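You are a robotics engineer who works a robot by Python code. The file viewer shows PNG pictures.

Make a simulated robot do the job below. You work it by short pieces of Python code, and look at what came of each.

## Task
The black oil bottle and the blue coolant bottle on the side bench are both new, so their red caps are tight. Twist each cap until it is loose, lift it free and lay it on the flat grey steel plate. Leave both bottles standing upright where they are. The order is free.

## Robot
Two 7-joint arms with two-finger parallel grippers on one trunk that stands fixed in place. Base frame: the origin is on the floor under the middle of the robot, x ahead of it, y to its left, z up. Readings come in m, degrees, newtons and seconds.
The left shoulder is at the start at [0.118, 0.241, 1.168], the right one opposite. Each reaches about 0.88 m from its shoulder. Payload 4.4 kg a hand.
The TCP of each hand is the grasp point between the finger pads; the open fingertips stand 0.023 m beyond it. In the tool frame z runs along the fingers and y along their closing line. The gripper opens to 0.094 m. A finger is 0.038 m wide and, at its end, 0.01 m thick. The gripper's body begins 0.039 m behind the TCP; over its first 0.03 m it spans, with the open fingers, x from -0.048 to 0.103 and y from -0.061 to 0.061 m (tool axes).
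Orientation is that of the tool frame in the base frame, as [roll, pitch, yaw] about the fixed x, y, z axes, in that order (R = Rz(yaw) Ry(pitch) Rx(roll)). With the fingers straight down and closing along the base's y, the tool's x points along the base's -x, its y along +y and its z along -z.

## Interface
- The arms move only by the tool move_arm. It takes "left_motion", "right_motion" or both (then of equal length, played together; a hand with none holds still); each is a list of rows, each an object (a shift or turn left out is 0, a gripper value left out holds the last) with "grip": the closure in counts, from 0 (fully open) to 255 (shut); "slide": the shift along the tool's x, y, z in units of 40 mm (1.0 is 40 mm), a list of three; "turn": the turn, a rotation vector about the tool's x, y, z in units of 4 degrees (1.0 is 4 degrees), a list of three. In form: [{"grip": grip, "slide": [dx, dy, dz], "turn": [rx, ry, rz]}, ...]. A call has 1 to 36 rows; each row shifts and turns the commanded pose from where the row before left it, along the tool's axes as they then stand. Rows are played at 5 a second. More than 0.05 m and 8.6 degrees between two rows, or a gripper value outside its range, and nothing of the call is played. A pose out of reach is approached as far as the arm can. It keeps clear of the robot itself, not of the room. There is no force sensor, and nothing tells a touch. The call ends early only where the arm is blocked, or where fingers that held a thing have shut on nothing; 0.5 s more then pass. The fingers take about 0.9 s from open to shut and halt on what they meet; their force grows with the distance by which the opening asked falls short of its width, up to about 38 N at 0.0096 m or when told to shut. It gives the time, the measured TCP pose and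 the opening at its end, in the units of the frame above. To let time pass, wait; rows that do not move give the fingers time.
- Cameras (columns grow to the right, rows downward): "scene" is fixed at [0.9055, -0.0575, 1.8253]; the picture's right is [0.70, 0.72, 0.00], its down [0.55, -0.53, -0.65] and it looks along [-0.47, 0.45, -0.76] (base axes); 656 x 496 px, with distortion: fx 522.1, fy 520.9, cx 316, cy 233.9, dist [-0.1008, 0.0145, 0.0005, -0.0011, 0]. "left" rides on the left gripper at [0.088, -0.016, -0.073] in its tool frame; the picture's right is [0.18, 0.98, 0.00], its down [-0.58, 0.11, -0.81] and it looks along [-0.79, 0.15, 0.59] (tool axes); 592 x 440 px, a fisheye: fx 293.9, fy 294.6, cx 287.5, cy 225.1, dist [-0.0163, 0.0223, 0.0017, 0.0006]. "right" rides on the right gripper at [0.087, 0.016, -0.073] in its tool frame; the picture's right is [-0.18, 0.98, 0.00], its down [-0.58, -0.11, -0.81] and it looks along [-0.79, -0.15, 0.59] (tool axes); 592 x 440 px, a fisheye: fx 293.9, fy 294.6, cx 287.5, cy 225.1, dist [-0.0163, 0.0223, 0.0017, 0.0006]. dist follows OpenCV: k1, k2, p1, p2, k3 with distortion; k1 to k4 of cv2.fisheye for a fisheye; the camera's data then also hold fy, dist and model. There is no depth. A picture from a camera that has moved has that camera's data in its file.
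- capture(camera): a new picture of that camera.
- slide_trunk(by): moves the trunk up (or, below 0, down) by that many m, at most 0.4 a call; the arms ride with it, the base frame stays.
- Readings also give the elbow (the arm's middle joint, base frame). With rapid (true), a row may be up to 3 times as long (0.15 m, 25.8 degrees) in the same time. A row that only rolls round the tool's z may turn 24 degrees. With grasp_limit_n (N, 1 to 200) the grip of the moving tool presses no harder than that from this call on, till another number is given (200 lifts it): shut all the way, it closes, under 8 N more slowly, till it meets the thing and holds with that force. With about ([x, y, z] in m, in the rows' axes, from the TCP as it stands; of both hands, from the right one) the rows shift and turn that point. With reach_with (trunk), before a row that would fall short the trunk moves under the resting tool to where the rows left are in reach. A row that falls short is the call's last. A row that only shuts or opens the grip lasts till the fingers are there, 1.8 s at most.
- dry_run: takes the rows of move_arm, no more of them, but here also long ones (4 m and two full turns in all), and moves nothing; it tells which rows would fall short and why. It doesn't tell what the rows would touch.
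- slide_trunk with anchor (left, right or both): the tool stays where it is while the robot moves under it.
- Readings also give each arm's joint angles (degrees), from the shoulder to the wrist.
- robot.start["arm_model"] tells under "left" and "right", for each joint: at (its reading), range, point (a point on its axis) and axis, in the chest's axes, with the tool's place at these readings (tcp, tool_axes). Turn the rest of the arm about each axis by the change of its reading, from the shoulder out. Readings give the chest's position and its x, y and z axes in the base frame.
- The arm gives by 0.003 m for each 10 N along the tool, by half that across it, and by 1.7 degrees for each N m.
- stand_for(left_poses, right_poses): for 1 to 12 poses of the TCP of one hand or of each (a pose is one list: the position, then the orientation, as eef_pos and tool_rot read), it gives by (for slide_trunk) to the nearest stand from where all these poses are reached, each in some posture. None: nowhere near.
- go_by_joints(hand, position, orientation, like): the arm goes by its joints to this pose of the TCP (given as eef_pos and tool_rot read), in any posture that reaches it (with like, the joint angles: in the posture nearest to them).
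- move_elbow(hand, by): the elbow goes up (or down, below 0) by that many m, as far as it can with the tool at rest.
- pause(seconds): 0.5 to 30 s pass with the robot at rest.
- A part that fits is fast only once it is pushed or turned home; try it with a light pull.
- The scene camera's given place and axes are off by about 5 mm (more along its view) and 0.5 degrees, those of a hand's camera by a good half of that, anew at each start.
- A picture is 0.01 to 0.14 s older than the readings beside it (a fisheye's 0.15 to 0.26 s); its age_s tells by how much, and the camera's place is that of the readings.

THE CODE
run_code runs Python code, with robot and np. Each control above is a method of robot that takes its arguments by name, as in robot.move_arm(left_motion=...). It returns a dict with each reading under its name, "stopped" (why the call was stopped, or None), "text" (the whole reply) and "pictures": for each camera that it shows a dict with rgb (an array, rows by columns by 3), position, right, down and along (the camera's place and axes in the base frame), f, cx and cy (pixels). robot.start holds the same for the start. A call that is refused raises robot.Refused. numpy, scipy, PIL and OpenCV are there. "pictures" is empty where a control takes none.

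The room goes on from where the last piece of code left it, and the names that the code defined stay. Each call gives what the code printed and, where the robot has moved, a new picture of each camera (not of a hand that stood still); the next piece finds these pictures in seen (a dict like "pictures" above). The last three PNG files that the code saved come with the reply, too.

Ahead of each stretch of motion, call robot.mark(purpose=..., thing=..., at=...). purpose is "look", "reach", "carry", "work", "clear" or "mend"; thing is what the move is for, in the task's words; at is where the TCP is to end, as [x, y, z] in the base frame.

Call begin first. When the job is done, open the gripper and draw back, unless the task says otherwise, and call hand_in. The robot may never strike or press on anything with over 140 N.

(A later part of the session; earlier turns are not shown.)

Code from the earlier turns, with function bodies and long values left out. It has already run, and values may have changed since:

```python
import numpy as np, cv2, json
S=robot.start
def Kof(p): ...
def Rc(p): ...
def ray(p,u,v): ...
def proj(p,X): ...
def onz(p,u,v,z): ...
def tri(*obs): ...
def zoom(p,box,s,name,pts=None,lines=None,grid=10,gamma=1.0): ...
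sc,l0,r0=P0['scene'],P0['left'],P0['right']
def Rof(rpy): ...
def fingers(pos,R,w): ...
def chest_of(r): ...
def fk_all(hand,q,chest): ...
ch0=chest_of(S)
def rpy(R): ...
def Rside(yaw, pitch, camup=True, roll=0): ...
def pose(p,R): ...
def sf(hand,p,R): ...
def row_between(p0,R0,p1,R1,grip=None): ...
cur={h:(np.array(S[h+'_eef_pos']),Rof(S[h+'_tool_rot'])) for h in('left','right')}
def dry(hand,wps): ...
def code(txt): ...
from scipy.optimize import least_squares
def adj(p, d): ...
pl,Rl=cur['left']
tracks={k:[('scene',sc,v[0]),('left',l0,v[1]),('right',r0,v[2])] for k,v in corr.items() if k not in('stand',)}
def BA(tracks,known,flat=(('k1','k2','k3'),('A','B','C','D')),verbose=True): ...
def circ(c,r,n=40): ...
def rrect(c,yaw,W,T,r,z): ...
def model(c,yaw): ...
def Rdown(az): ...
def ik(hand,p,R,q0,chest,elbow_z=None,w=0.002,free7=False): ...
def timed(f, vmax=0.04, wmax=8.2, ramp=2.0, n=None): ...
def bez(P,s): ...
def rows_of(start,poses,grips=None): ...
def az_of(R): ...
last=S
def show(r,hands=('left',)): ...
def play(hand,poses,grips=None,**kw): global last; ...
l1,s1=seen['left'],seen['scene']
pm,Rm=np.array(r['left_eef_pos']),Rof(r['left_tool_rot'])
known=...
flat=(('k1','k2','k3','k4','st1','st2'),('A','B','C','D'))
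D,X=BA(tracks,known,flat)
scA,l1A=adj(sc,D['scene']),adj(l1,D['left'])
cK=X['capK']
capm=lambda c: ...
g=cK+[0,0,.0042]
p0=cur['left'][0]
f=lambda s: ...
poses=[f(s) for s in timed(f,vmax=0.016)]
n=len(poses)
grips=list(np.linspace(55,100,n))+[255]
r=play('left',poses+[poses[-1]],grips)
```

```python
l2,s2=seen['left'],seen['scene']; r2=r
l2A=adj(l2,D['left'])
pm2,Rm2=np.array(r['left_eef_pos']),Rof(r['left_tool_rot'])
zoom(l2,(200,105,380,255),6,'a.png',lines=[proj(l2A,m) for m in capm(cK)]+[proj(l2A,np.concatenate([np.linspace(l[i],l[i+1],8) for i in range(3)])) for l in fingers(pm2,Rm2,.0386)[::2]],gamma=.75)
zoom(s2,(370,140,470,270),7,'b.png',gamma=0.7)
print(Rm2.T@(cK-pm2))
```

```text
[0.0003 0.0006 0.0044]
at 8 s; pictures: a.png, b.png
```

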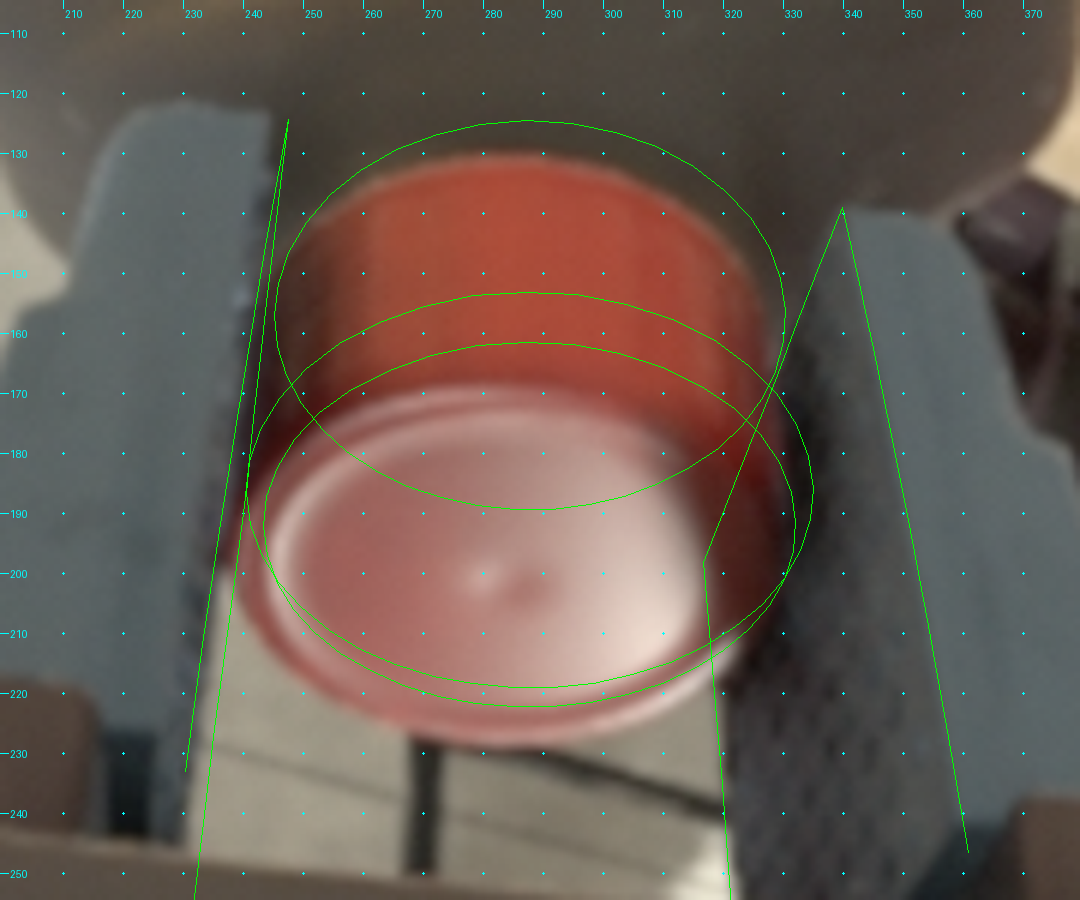

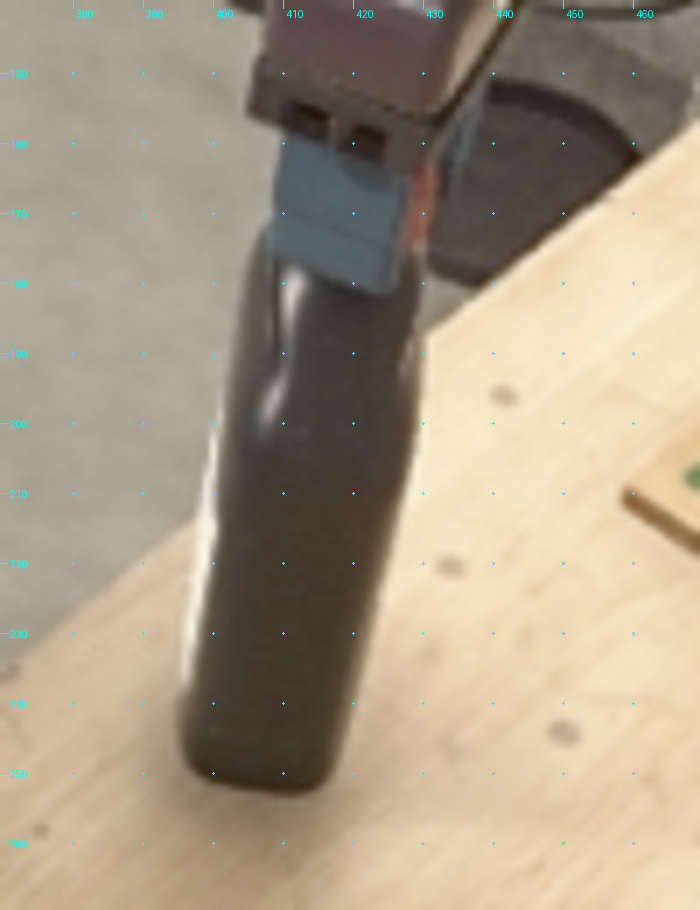

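```python
def capres(cam,c,rb,h,rt,obs,axisR=np.eye(3)):
    out=[]
    for kind,pts in obs.items():
        if kind=='ctr': out+=list(proj(cam,c)[0]-pts[0]); continue
        C=circ([0,0,-h],rb,360) if kind=='bot' else circ([0,0,-.0005],rt,360)
        U=proj(cam,C@axisR.T+c); m=U.mean(0)
        for q in pts:
            q=np.array(q); i=np.argmin(np.linalg.norm(U[:-1]-q,axis=1)); t=U[i+1]-U[i]; nrm=np.array([t[1],-t[0]])/np.linalg.norm(t)
            out.append(float((q-U[i])@nrm))
    return np.array(out)
o1={'bot':[(283,74.2),(270,76.3),(260,82.5),(253,91.5),(300,77.5),(310,84.5),(316,93)],'top':[(283,152.3),(270,150),(260,144.7),(252,135),(300,148.7),(310,142.3),(317,133.5)],'ctr':[(283.3,124.8)]}
o2={'bot':[(285,129.8),(270,131.8),(260,135.5),(250,142.5),(300,132),(310,136.5),(320,144.5)],'top':[(282,229),(270,228),(260,225),(250,218.5),(242,210),(300,226.8),(310,222.5),(320,215.5)],'ctr':[(283,201)]}
for name,Dl in [('BA',D['left']),('nominal',np.zeros(6))]:
    a,b=adj(l1,Dl),adj(l2,Dl)
    def res(x): return np.r_[capres(a,x[:3],*x[3:6],o1),capres(b,x[:3]+Rm2[:,1]*x[6],*x[3:6],o2),x[6]/.002]
    s=least_squares(res,np.r_[cK,.02,.022,.019,0],x_scale=.001); print(name,s.x,s.cost,'tool',Rm2.T@(s.x[:3]+Rm2[:,1]*s.x[6]-pm2),'scene px',proj(scA,s.x[:3]))
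    print(np.sqrt(np.diag(np.linalg.inv(s.jac.T@s.jac))))
print(l1['age_s'],l2['age_s'])
c=robot.capture(camera='left'); l2b=c['pictures']['left']
print(np.abs(l2b['rgb'].astype(int)-l2['rgb']).mean())
zoom(l2b,(400,10,580,200),5,'a.png'); zoom(l1,(400,10,580,200),5,'b.png')
```

```text
BA [ 0.4873  0.6497  1.1329  0.0181  0.0196  0.017  -0.0015] 3.621109650525507 tool [ 0.0071 -0.0024 -0.0056] scene px [[426.8012 160.299 ]]
[0.0006 0.0003 0.0006 0.0004 0.0008 0.0003 0.0003]
nominal [ 0.4867  0.6511  1.131   0.0181  0.0204  0.0172 -0.0014] 3.918329525878013 tool [ 0.0069 -0.0038 -0.0037] scene px [[426.824  160.5694]]
[0.0006 0.0003 0.0006 0.0004 0.0008 0.0003 0.0003]
0.234 0.247
2.455177620802621
at 8 s; pictures: a.png, b.png
```

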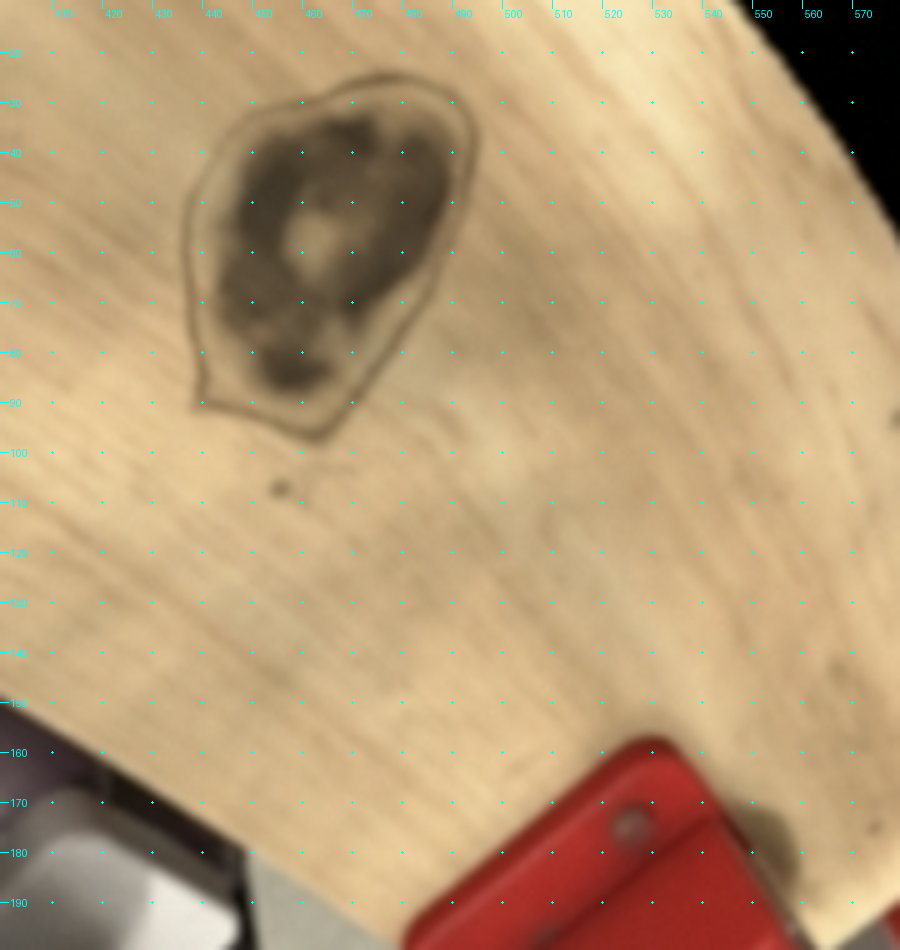

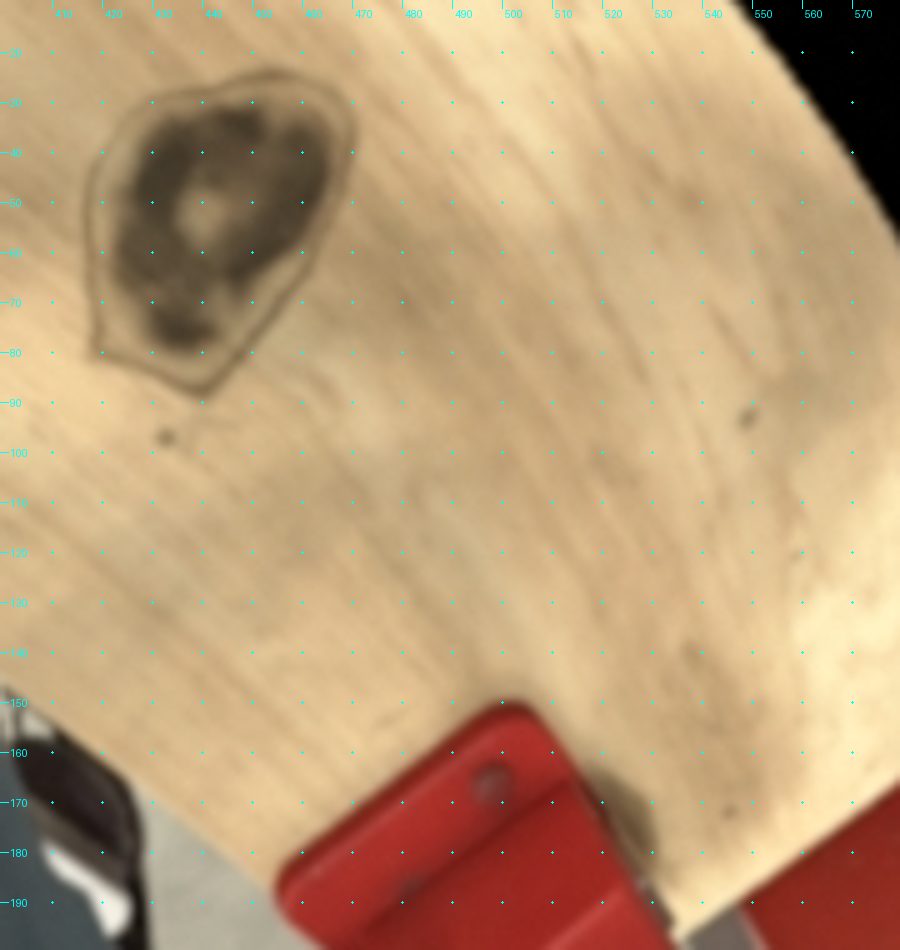

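```python
for n,uv1,uv2 in [('st1',(418.2,80.7),(439,90.7)),('st2',(439.7,88.5),(463,97.7)),('k4',(432.7,97),(455.6,107.1)),('bolt',(498,166),(525.7,175))]:
    print(n,proj(l1A,X[n])[0]-uv1,proj(l2A,X[n])[0]-uv2)
def avg(cam,n=6):
    ps=[robot.capture(camera=cam)['pictures'][cam] for _ in range(n)]
    q=dict(ps[0]); q['rgb']=np.mean([p['rgb'].astype(float) for p in ps],0).round().astype(np.uint8); return q
s2=avg('scene')
zoom(s2,(390,135,450,205),14,'a.png',lines=[proj(scA,l) for l in fingers(pm2,Rm2,.0386)],gamma=.7)
zoom(sc,(390,135,450,205),14,'b.png',lines=[proj(scA,m) for m in capm(cK)],gamma=.7)
def diff(a,b,box,s,name):
    A=a['rgb'].astype(float).mean(2);B=b['rgb'].astype(float).mean(2)
    zoom({'rgb':np.clip(128+(A-B)*1.5,0,255).astype(np.uint8)[...,None].repeat(3,2)},box,s,name)
diff(s2,sc,(370,140,470,270),7,'c.png')
```

```text
st1 [-0.609  -0.4599] [-1.6067  0.1793]
st2 [0.2803 0.0918] [-1.3907  0.7995]
k4 [ 0.2145 -0.1601] [-1.4704  0.7035]
bolt [ 2.5572 -0.7062] [-0.3873  0.0614]
at 8 s; pictures: a.png, b.png, c.png
```

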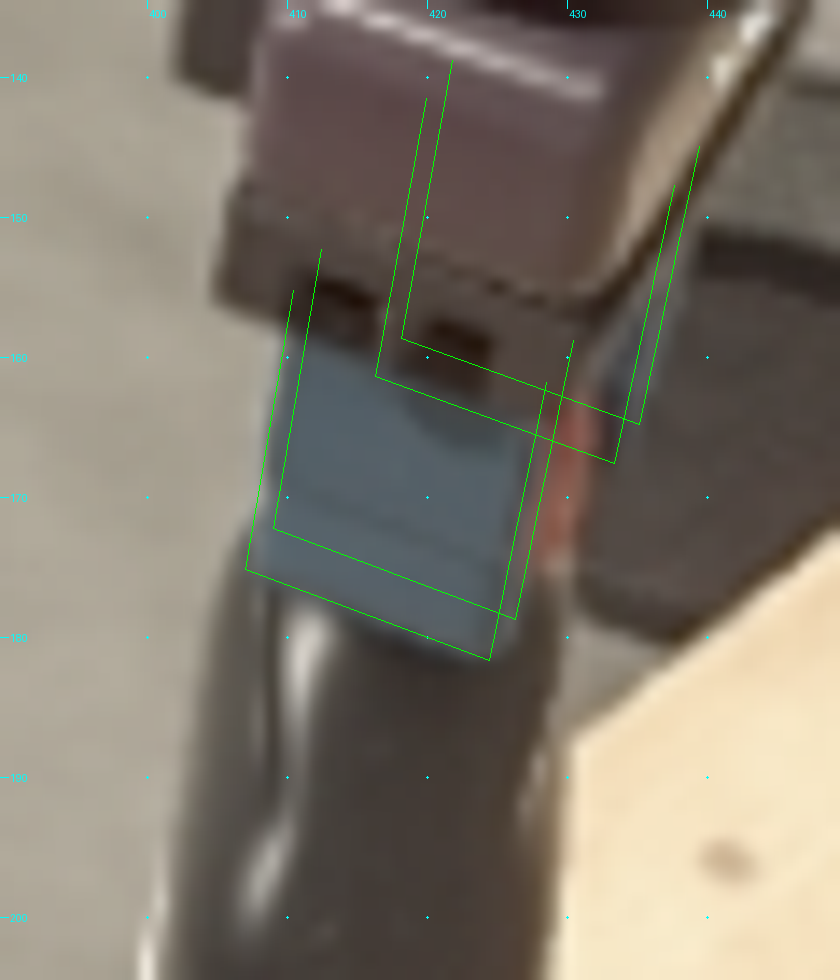

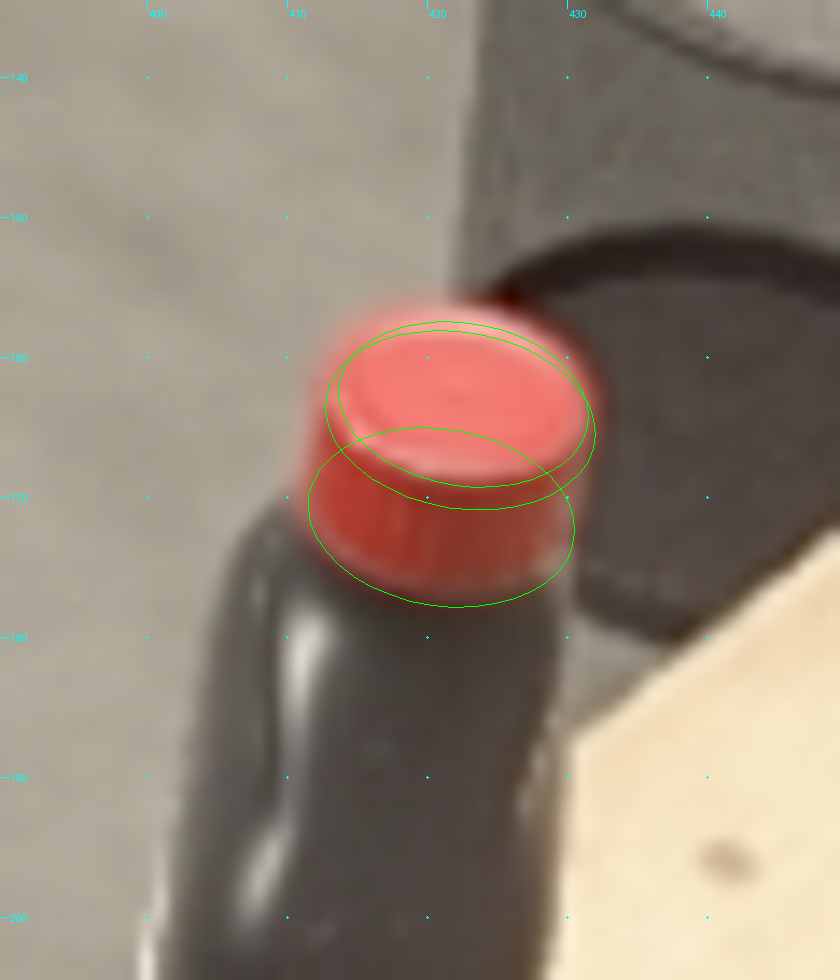

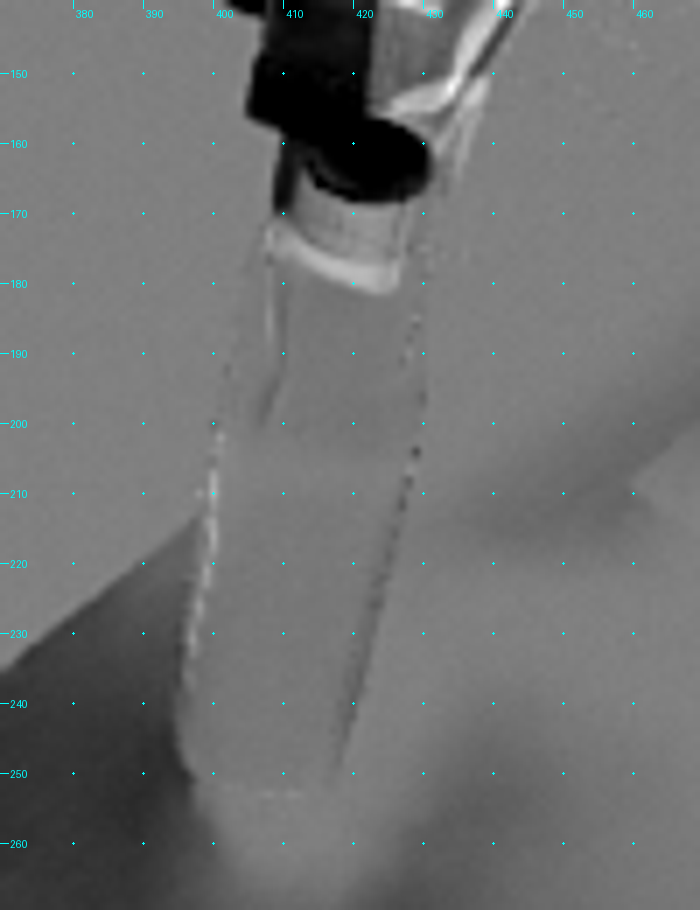

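```python
off=np.array([-.0023,0,0]); axK=cur['left'][0]+cur['left'][1]@off   # cap axis at grip height
def twist_pose(ax,off,az,dz): 
    R=Rdown(az); return (ax-R@off+[0,0,dz],R)
robot.mark(purpose='work',thing='red cap of the black oil bottle',at=[float(x) for x in axK])
poses=[twist_pose(axK,off,16,dz) for dz in(-.003,-.006,-.008,-.009)]+[twist_pose(axK,off,16+a,-.009) for a in(2,5,9,13,17,20)]
r=play('left',poses)
```

```text
t 9.9 stopped None chest [0.1128, -0.0009, 1.157]
left pos [0.4799, 0.6456, 1.1281] cmd [0.4808 0.6471 1.1181] err mm [-0.9 -1.5 10. ] rot err [ 0.24  0.17 -1.  ] az 35.0 w 0.0386 q [-47.9, 99.3, 70.7, 89.2, 102.9, -95.3, -146.4] elbow [0.1376, 0.6102, 1.2501]
{"left joints allow a turn about the tool's z of": [20.0, -310.0]}
at 10 s; pictures: scene, left
```

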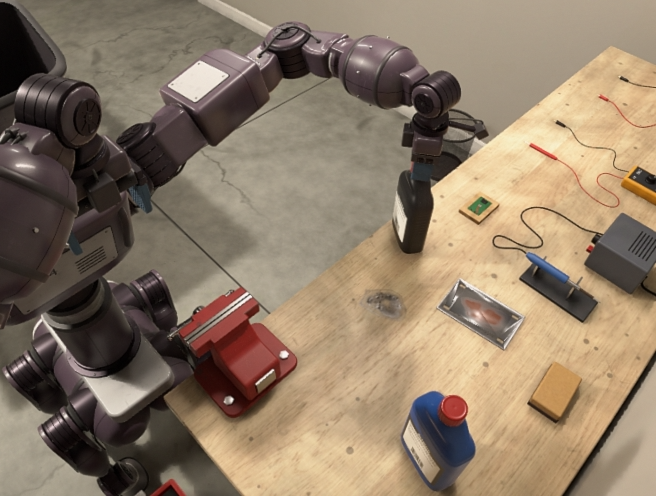

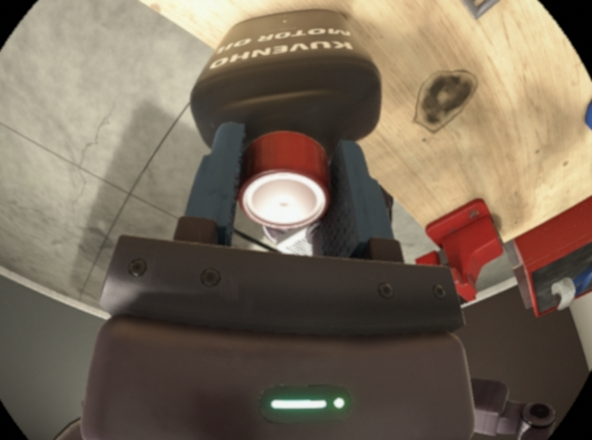

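```python
l3,s3=seen['left'],seen['scene']; r3=r
zoom(sc,(155,275,305,425),7,'a.png')
zoom(r0,(200,0,440,150),5,'b.png')
zoom(l0,(0,0,180,150),6,'c.png')
```

```text
at 10 s; pictures: a.png, b.png, c.png
```

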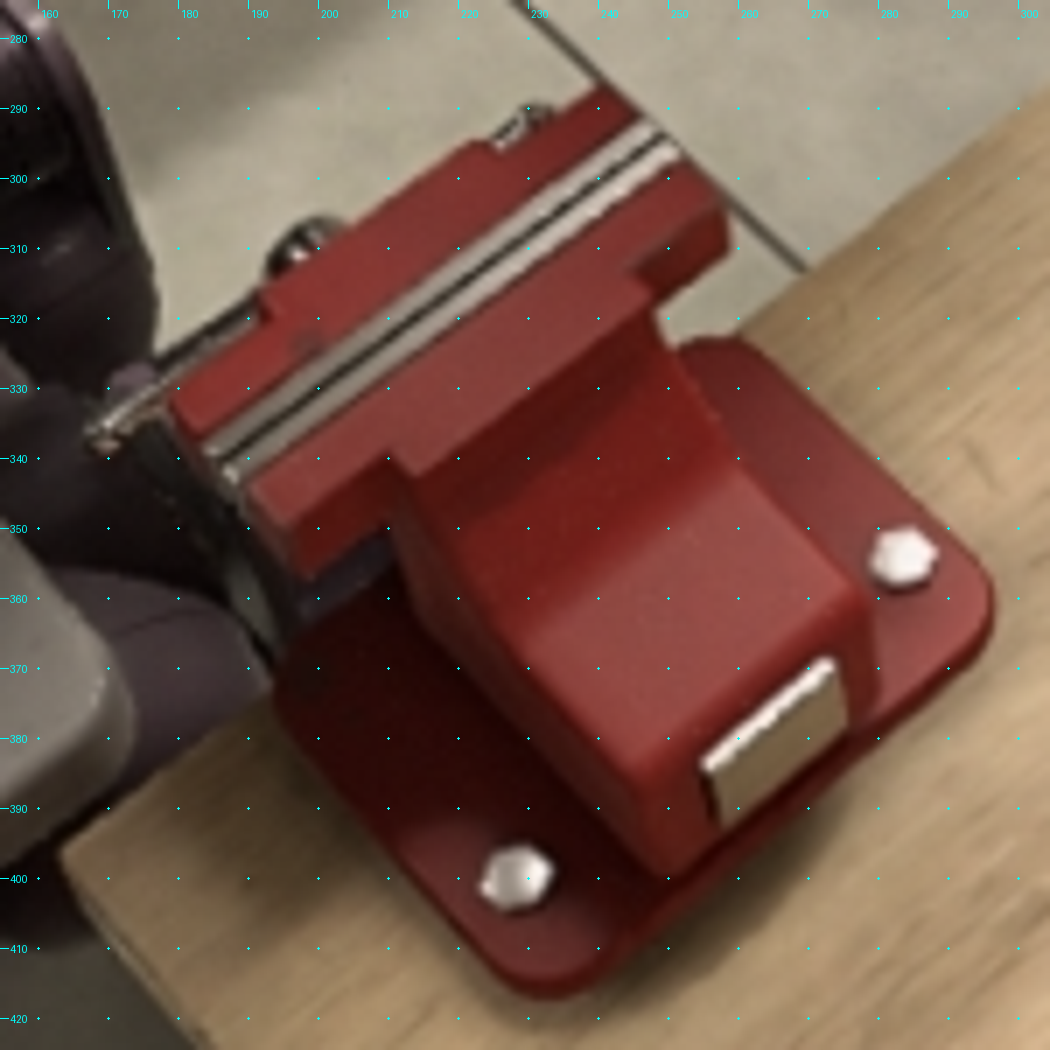

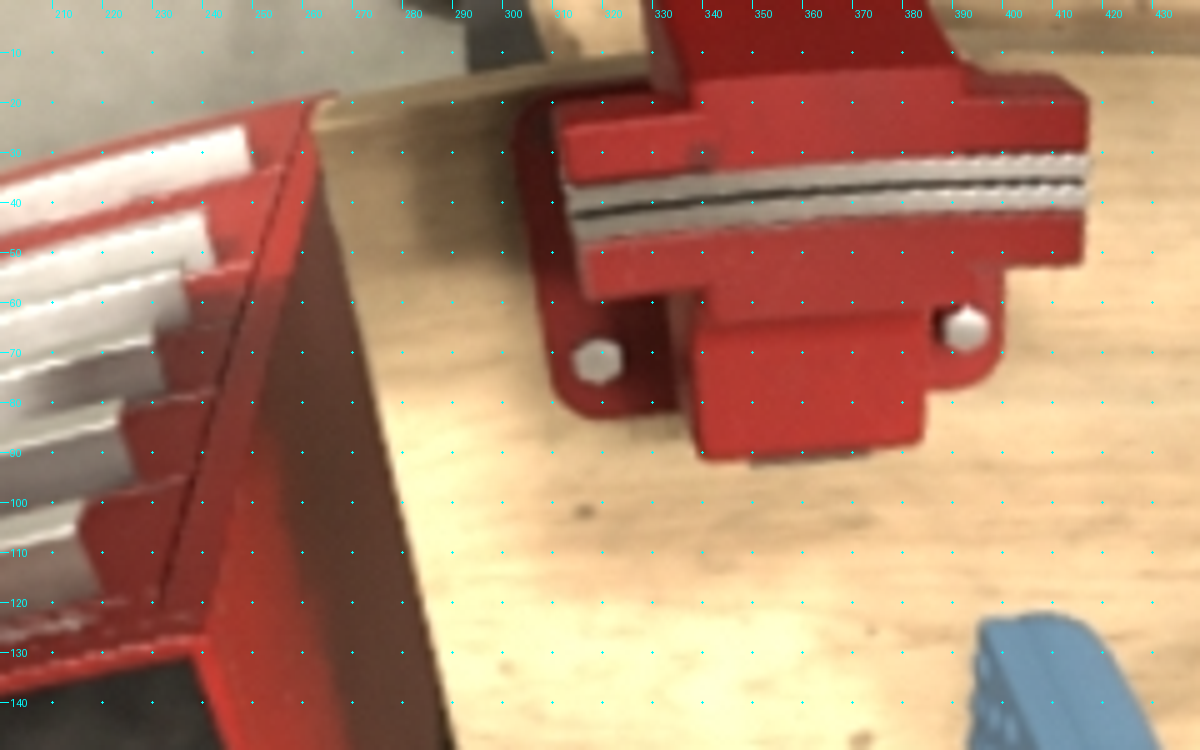

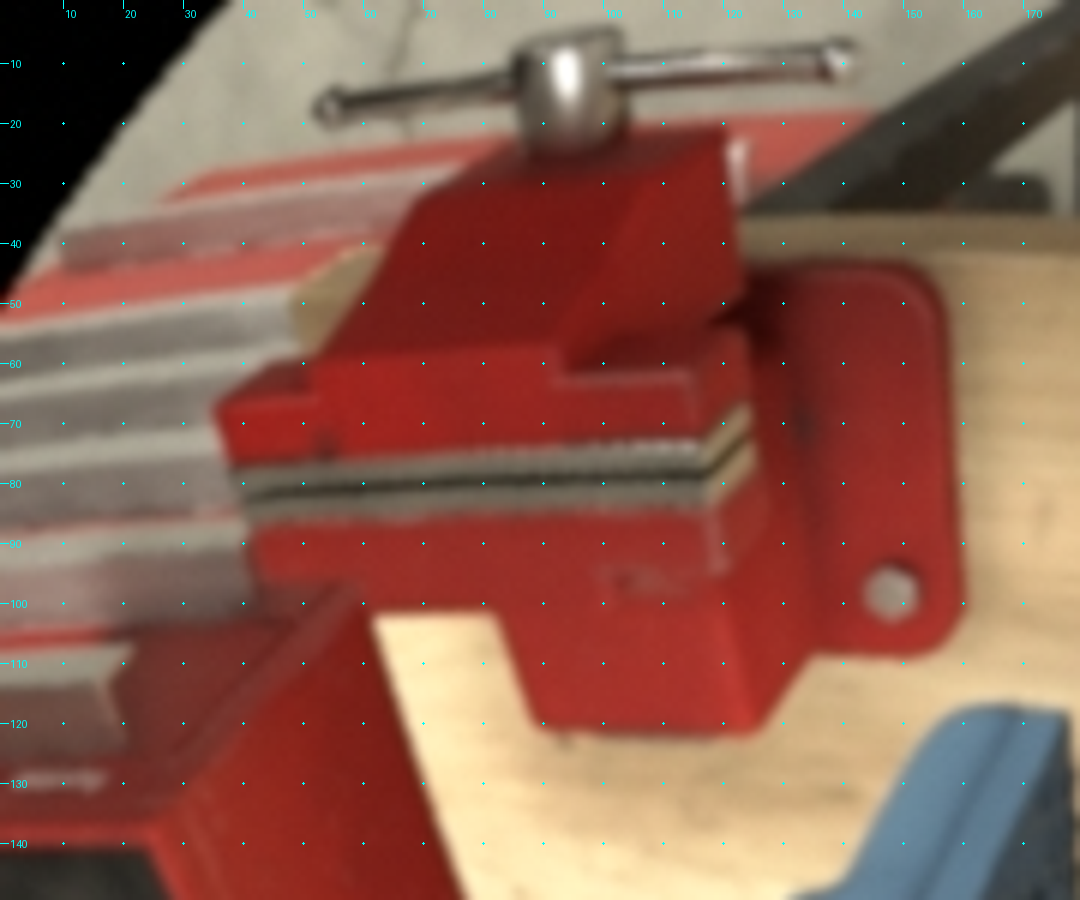

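```python
lA,rA=adj(l0,D['left']),adj(r0,D['right'])
print('jaw +y',tri((scA,249.3,293.7),(lA,116.5,78.5),(rA,416.5,36)))
print('jaw -y',tri((scA,186,340.3),(lA,39.5,82),(rA,314,43)))
print('anvil',tri((scA,276,359),(lA,124,121),(rA,384,87.5)),tri((scA,245,385),(lA,89,121),(rA,339.5,91.5)))
print('handle',tri((scA,231,291.5),(lA,139,9.7)),tri((scA,169,336.5),(lA,54.5,17.3)))
print('cabinet',tri((lA,27,136.5),(rA,241,127)))
cB=onz(scA,453.7,407,1.1235);print('blue cap',cB)
zb=0.898
def hold_pose(c,yaw,pitch,z=1.015,d=0.037):
    a=np.radians(yaw); return np.array([c[0]-d*np.cos(a),c[1]-d*np.sin(a),z]),Rside(yaw,pitch,camup=False)
qr=np.array(S['right_joint angles'])
for c,yaw,pitch in [((.62,.38),45,25),((.60,.40),55,25),((.58,.42),65,25),((.64,.36),35,25),((.66,.33),25,25),((.70,.16),0,25),(cB,6,25),(cB,10,25),(cB,15,25)]:
    p,R=hold_pose(c,yaw,pitch); pre=p-R[:,2]*.07
    print(c,yaw,'wrist',p-R[:,2]*.162,ik('right',p,R,qr,ch0)); print('    ',dry('right',[(pre+[0,0,.08],R),(pre,R),(p,R)])['text'])
```

```text
jaw +y (array([0.4251, 0.2304, 1.0215]), [0.0005, 0.0001, 0.0006])
jaw -y (array([0.4255, 0.0894, 1.0202]), [0.0013, 0.0014, 0.001])
anvil (array([0.5356, 0.197 , 0.965 ]), [0.0014, 0.0006, 0.0011]) (array([0.5368, 0.1226, 0.965 ]), [0.001, 0.0012, 0.0016])
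handle (array([0.3493, 0.2356, 0.9448]), [0.0007, 0.0007]) (array([0.3492, 0.0844, 0.9436]), [0.0007, 0.0007])
cabinet (array([ 0.5828, -0.0634,  0.957 ]), [0.0011, 0.0011])
blue cap [0.8319 0.277  1.1235]
(0.62, 0.38) 45 wrist [0.49   0.25   1.0835] (array([ 115.9,    4.9,  -90.2,   79.8, -155.3,   49.8,  -88.8]), 0.0, array([ 0.504 , -0.0832,  1.1797]))
     every row is in reach
(0.6, 0.4) 55 wrist [0.4946 0.2494 1.0835] (array([ 112.2,    4.9,  -86.2,   79.3, -155. ,   41.8,  -99.2]), 0.0, array([ 0.5065, -0.0893,  1.1582]))
     every row is in reach
(0.58, 0.42) 65 wrist [0.5023 0.2534 1.0835] (array([ 109.5,    4. ,  -83. ,   77.1, -149.7,   33.2, -112.6]), 0.0, array([ 0.5053, -0.0889,  1.1408]))
     every row is in reach
(0.64, 0.36) 35 wrist [0.4894 0.2546 1.0835] (array([ 119.4,    4. ,  -93.9,   78.9, -152.5,   57. ,  -81.2]), 0.0, array([ 0.4984, -0.0729,  1.1982]))
     every row is in reach
(0.66, 0.33) 25 wrist [0.4934 0.2523 1.0835] (array([ 121.7,    4.2,  -96.6,   78.8, -148.8,   64.1,  -75.4]), 0.0, array([ 0.4959, -0.0703,  1.2116]))
     every row is in reach
(0.7, 0.16) 0 wrist [0.5162 0.16   1.0835] (array([ 120.9,   17.8,  -99.9,   93.7, -144.1,   84.7,  -63.1]), 0.0, array([ 0.5223, -0.1533,  1.2327]))
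     every row is in reach
[0.8319 0.277  1.1235] 6 wrist [0.6491 0.2578 1.0835] (array([ 119.3,   -4.7, -103.8,   39.1, -133.7,   53.5,  -86. ]), 0.0, array([ 0.4738, -0.0278,  1.1739]))
     right hand would fall short: row 1, 3 (row 1: the arm would meet the robot's body; short by 0.023 m and 3.0 degrees; the last pose is in reach with the trunk moved by -0.15 m; with reach_with the robot looks for a place from which the rows are in reach)
[0.8319 0.277  1.1235] 10 wrist [0.6509 0.2451 1.0835] (array([ 118.7,   -1.7, -102.1,   43.6, -136.9,   51.3,  -86.3]), 0.0, array([ 0.4841, -0.0444,  1.1777]))
     right hand would fall short: row 3 (row 3: the arm would meet the robot's body; short by 0.045 m and 0.0 degrees; the last pose is in reach with the trunk moved by -0.05 m; with reach_with the robot looks for a place from which the rows are in reach)
[0.8319 0.277  1.1235] 15 wrist [0.6543 0.2294 1.0835] (array([ 117.6,    1.6,  -99.8,   47.9, -140.5,   48.2,  -87.8]), 0.0, array([ 0.4948, -0.0638,  1.1786]))
     right hand would fall short: row 3 (row 3: the arm would meet the robot's body; short by 0.012 m and 0.0 degrees; another posture of the arm reaches the last pose; with reach_with the robot looks for a place from which the rows are in reach)
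at 10 s; pictures: scene
```

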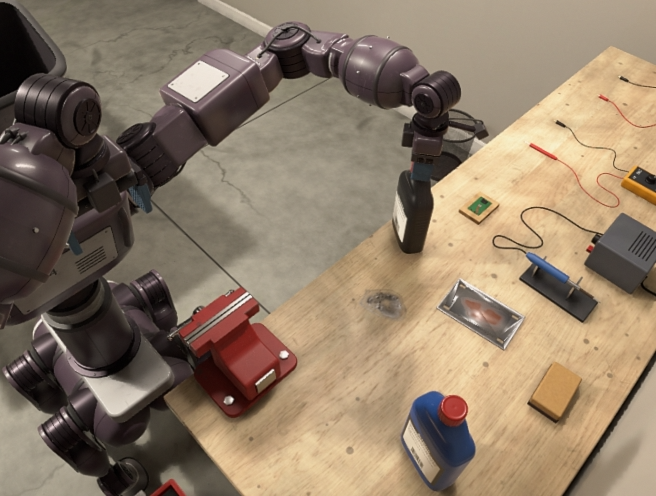

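```python
def onplane(p,u,v,c,n):
    o,d=ray(p,u,v); return o+d*((c-o)@n)/(d@n)
a=np.radians(125.8); ax=np.array([np.cos(a),np.sin(a),0]); nn=np.array([np.sin(a),-np.cos(a),0])
for uv in [(411,93),(428,120),(442,143),(443.5,152),(441.5,164),(436,172),(430.5,180),(353,111),(362,145),(369,166),(373,175),(379,182)]:
    Q=onplane(lA,*uv,cK,nn); print(uv,round((Q-cK)@ax,4),round(Q[2],4))
lab=[onz(lA,360,111.3,X['lab1'][2]),onz(lA,408.5,96.5,X['lab1'][2]),onz(lA,370.3,139,X['lab2'][2]),onz(lA,424.7,123.5,X['lab2'][2])]
print([np.degrees(np.arctan2(*(lab[i+1]-lab[i])[1::-1])) for i in(0,2)],[(q-cK)@nn for q in lab])
def bott(c,yaw): return [rrect(c,yaw,.110,.055,.015,.905),rrect(c,yaw,.110,.055,.015,1.055)]
zoom(s3,(370,140,470,270),7,'a.png',gamma=.7,lines=[proj(scA,m) for m in bott(cK,143)],grid=0)
diff(l3,l2,(170,0,400,240),4,'b.png')
zoom(s1,(390,40,510,180),7,'c.png',gamma=.7,lines=[proj(scA,[pm+Rm@np.array(q) for q in L]) for L in [[(0,0,0),(0,0,-.162)],[(.103,-.016,-.039),(.103,-.016,-.069),(.103,-.016,-.12)],[(-.048,0,-.039),(.103,-.016,-.039)],[(-.048,0,-.069),(.103,-.016,-.069)]]],grid=0)
```

```text
(411, 93) 0.0648 0.8756
(428, 120) 0.0639 0.9688
(442, 143) 0.0642 1.031
(443.5, 152) 0.0591 1.0502
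(441.5, 164) 0.0474 1.0719
(436, 172) 0.0345 1.0836
(430.5, 180) 0.0223 1.0948
(353, 111) -0.0542 0.8771
(362, 145) -0.0574 0.9828
(369, 166) -0.0561 1.035
(373, 175) -0.0541 1.0556
(379, 182) -0.0484 1.0722
[np.float64(126.05287406356629), np.float64(125.28937958023253)] [np.float64(-0.028944639970092244), np.float64(-0.029336816989918368), np.float64(-0.02855175767226986), np.float64(-0.027768563747456426)]
at 10 s; pictures: a.png, b.png, c.png
```

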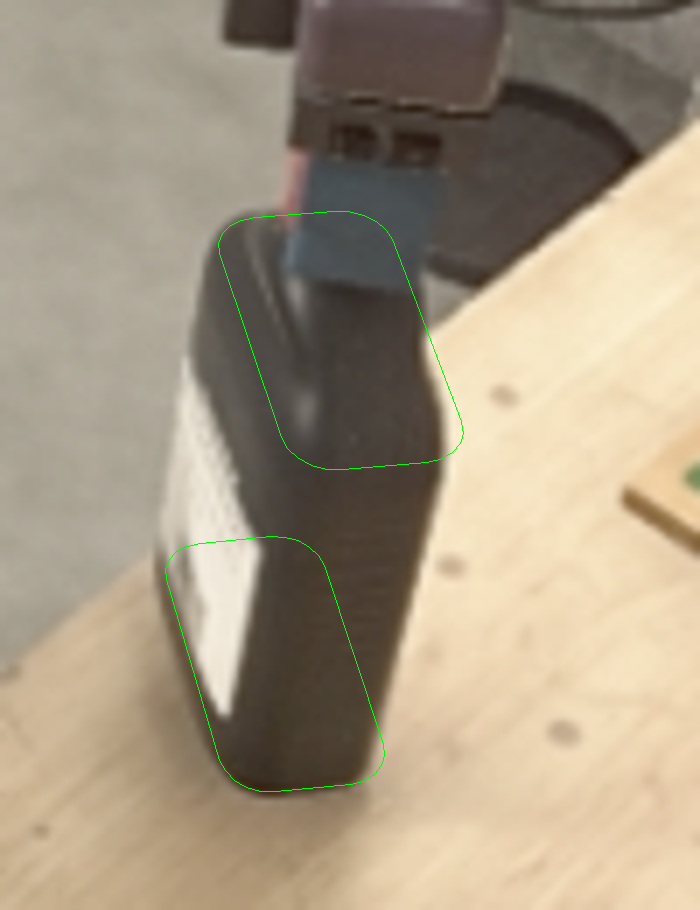

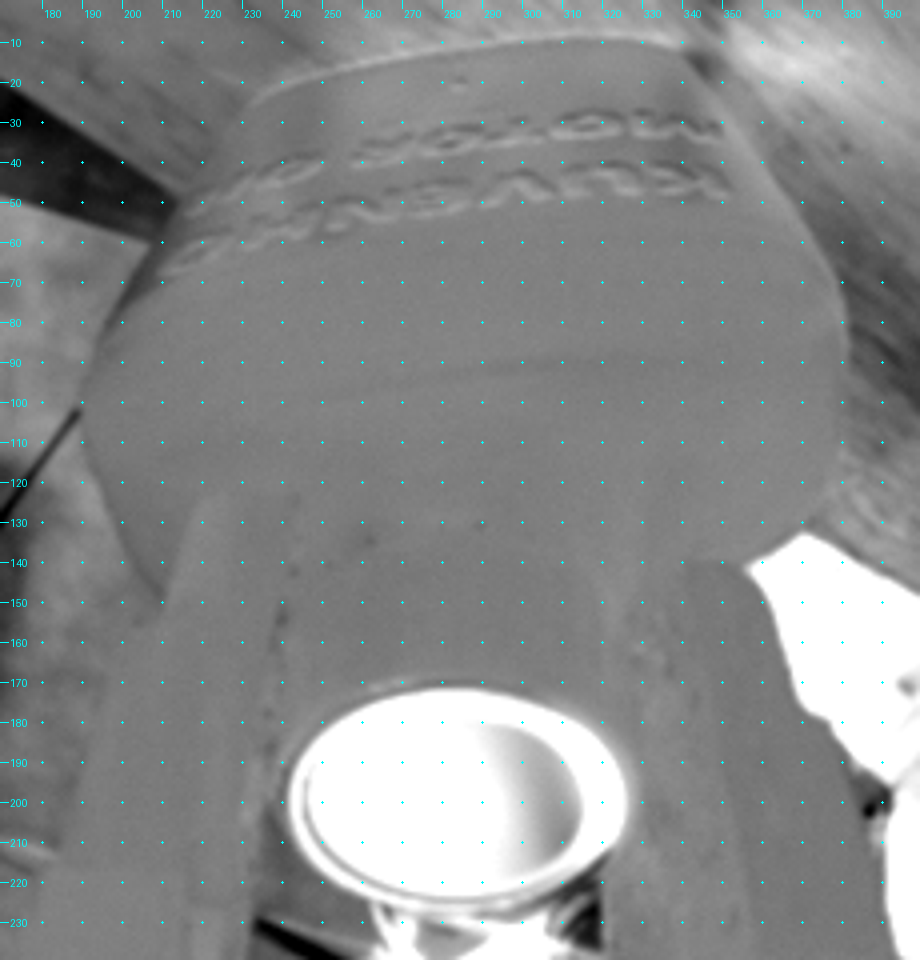

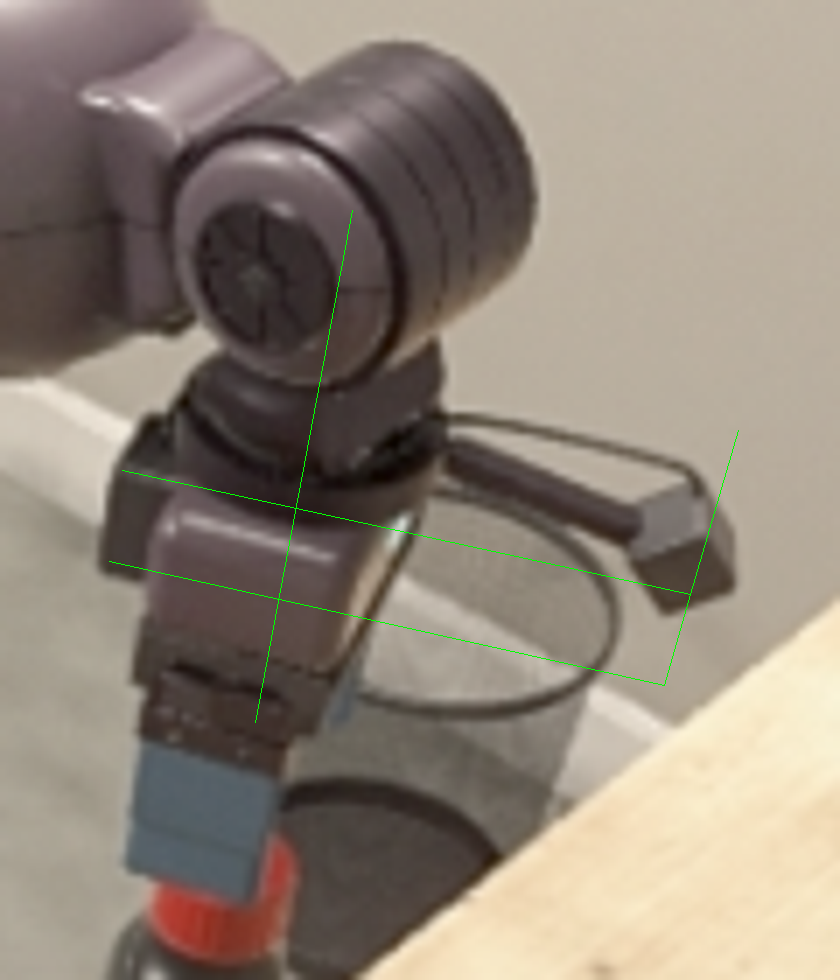

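```python
HOME_K=axK.copy(); YAW_K=125.7
spot=np.array([0.655,0.39,axK[2]]); hy=58.; azS=hy+180-109.7
def smooth(s): s=np.clip(s,0,1); return s*s*(3-2*s)
def carry_poses(ax0,az0,ax1,az1,off,n,lift,dz0=0):
    out=[]
    for k in range(1,n+1):
        s=k/n; h=smooth((s-.14)/.72)
        z=dz0*(1-smooth(s/.12))+lift*smooth(s/.3)*smooth((1-s)/.3)
        out.append(twist_pose(ax0+(ax1-ax0)*h,off,az0+(az1-az0)*h,z))
    return out
N=25
LP=carry_poses(axK,36,spot,azS,off,N,.028,-.009)
ph,Rh=hold_pose(spot,hy,25,d=.040); pre=ph-Rh[:,2]*.07+[0,0,.012]
pr0=cur['right'][0]
RP=[(bez([pr0,pr0+[.09,.03,0],pre+[-.02,-.05,.09],pre],s),Rside(hy*s,90-65*s,camup=False)) for s in smooth(np.arange(1,N+1)/N)]
def maxstep(rows): return round(max(np.linalg.norm(r['slide'])*.04 for r in rows),4),round(max(np.linalg.norm(r['turn'])*4 for r in rows),2)
Lr,Rr_=rows_of(cur['left'],LP),rows_of(cur['right'],RP); print(maxstep(Lr),maxstep(Rr_))
extraL=[LP[-1]]+[twist_pose(spot,off,azS+a,0) for a in(30,60,90,120,150,170,180,190,200)]
extraR=[(ph,Rh)]*len(extraL)
print(robot.dry_run(left_motion=rows_of(cur['left'],LP+extraL),right_motion=rows_of(cur['right'],RP+extraR))['text'])
print('pre',pre,'wrist pre',pre-Rh[:,2]*.162,'cam pre',pre+Rh@[.11,.016,-.08],'wrist',ph-Rh[:,2]*.162,'cam',ph+Rh@[.11,.016,-.08])
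print([np.round(p[0],3).tolist() for p in LP])
```

```text
(np.float64(0.0256), np.float64(7.68)) (np.float64(0.0313), np.float64(5.22))
every row is in reach
pre [0.6002 0.3023 1.0566] wrist pre [0.5224 0.1778 1.125 ] cam pre [0.5236 0.2098 0.9907] wrist [0.556  0.2316 1.0835] cam [0.5572 0.2636 0.9491]
[[0.481, 0.647, 1.122], [0.481, 0.647, 1.13], [0.481, 0.647, 1.137], [0.481, 0.647, 1.143], [0.484, 0.642, 1.148], [0.49, 0.634, 1.152], [0.498, 0.622, 1.155], [0.508, 0.608, 1.155], [0.519, 0.591, 1.155], [0.532, 0.572, 1.155], [0.546, 0.552, 1.155], [0.56, 0.531, 1.155], [0.574, 0.51, 1.155], [0.589, 0.489, 1.155], [0.602, 0.468, 1.155], [0.615, 0.449, 1.155], [0.627, 0.432, 1.155], [0.636, 0.417, 1.155], [0.644, 0.405, 1.152], [0.65, 0.397, 1.148], [0.653, 0.392, 1.143], [0.654, 0.392, 1.137], [0.654, 0.392, 1.132], [0.654, 0.392, 1.128], [0.654, 0.392, 1.127]]
at 10 s; pictures: scene
```

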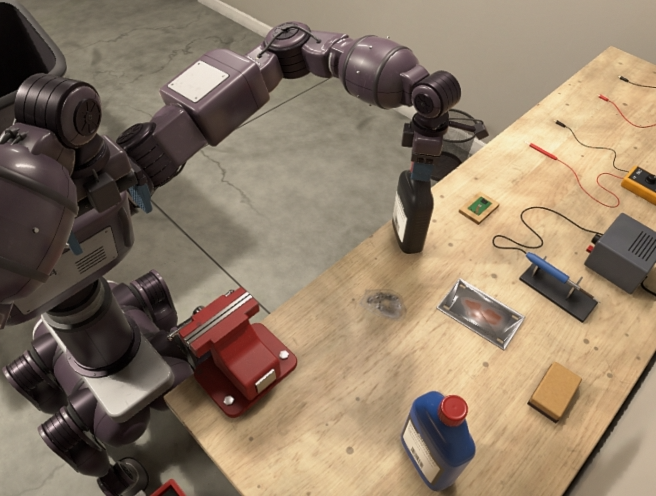

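```python
pre=ph-Rh[:,2]*.06+[0,0,.026]
RP=[(bez([pr0,pr0+[.09,.03,0],pre+[-.02,-.05,.09],pre],s),Rside(hy*s,90-65*s,camup=False)) for s in smooth(np.arange(1,N+1)/N)]
def play2(LP,RP,gl=None,gr=None,**kw):
    global last
    r=robot.move_arm(left_motion=rows_of(cur['left'],LP,gl),right_motion=rows_of(cur['right'],RP,gr),**kw)
    cur['left']=(np.array(LP[-1][0]),LP[-1][1]);cur['right']=(np.array(RP[-1][0]),RP[-1][1]);last=r;show(r,('left','right'));return r
t=robot.dry_run(left_motion=rows_of(cur['left'],LP),right_motion=rows_of(cur['right'],RP))['text'];print(t)
assert 'every row' in t
robot.mark(purpose='carry',thing='black oil bottle, into reach of the right hand that must hold it',at=[float(x) for x in LP[-1][0]])
r=play2(LP,RP)
```

```text
every row is in reach
t 15.4 stopped None chest [0.1134, 0.0003, 1.157]
left pos [0.6543, 0.3923, 1.126] cmd [0.6536 0.3918 1.1271] err mm [ 0.7  0.5 -1.1] rot err [-0.2  0.1 -0.2] az 128.1 w 0.0386 q [-49.6, 133.2, 70.8, 86.2, 114.4, -84.6, -26.0] elbow [0.3276, 0.5156, 1.3097]
right pos [0.6043, 0.3102, 1.068] cmd [0.605  0.31   1.0664] err mm [-0.7  0.2  1.6] rot err [-0.15 -0.05 -0.27] az -122.0 w 0.0939 q [110.2, 16.0, -79.3, 88.9, -147.3, 41.4, -111.8] elbow [0.529, -0.1594, 1.168]
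{"left joints allow a turn about the tool's z of": [140.0, -200.0], "right joints allow a turn about the tool's z of": [130.0, -110.0]}
at 15 s; pictures: scene, right, left
```

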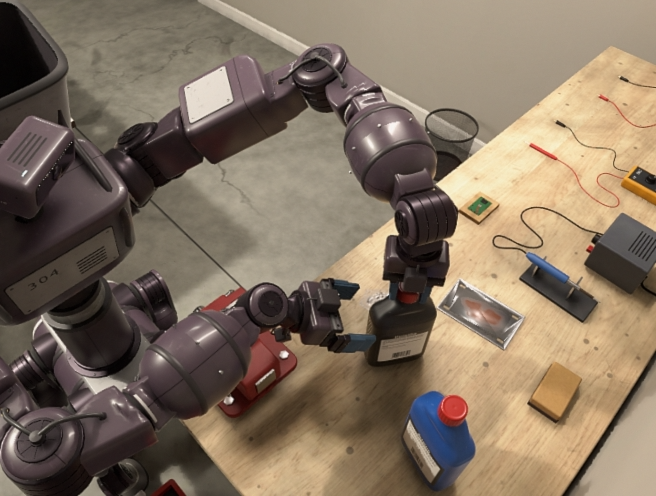

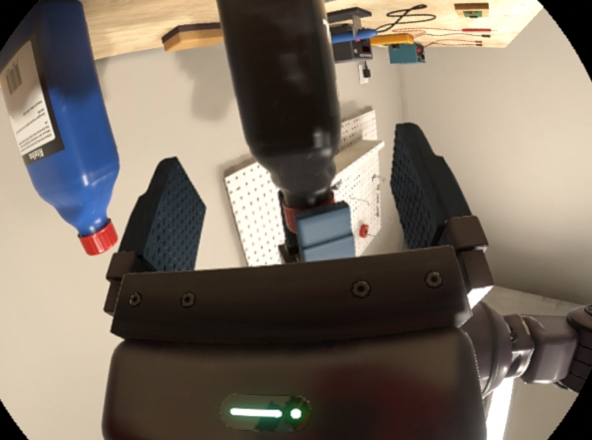

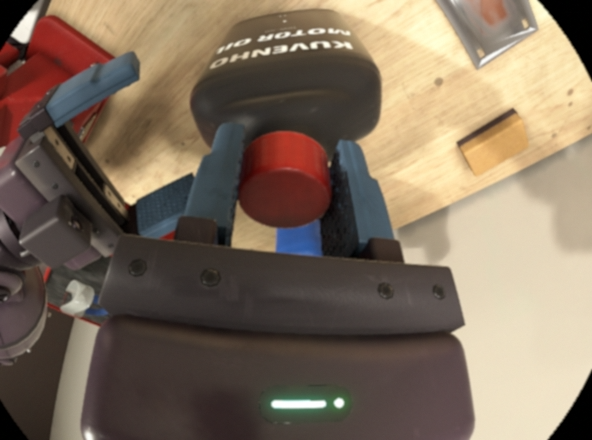

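```python
l4,s4,rr4=seen['left'],seen['scene'],seen['right']; r4=r
r4A=adj(rr4,D['right']); cS=np.r_[spot[:2],1.1235]
zoom(rr4,(190,0,390,270),4,'a.png',gamma=.7,lines=[proj(r4A,m) for m in [rrect(cS,hy,.11,.055,.015,z) for z in(.96,1.015,1.05)]+capm(cS)])
zoom(rr4,(0,0,160,270),4,'b.png',gamma=.8,lines=[proj(r4A,m) for m in [rrect(cB,-17.6,.11,.055,.015,z) for z in(.905,1.05)]+capm(cB)])
zoom(s4,(320,250,460,380),7,'c.png',gamma=.7,lines=[proj(scA,m) for m in bott(cS,hy)+capm(cS)[2:]])
```

```text
at 15 s; pictures: a.png, b.png, c.png
```

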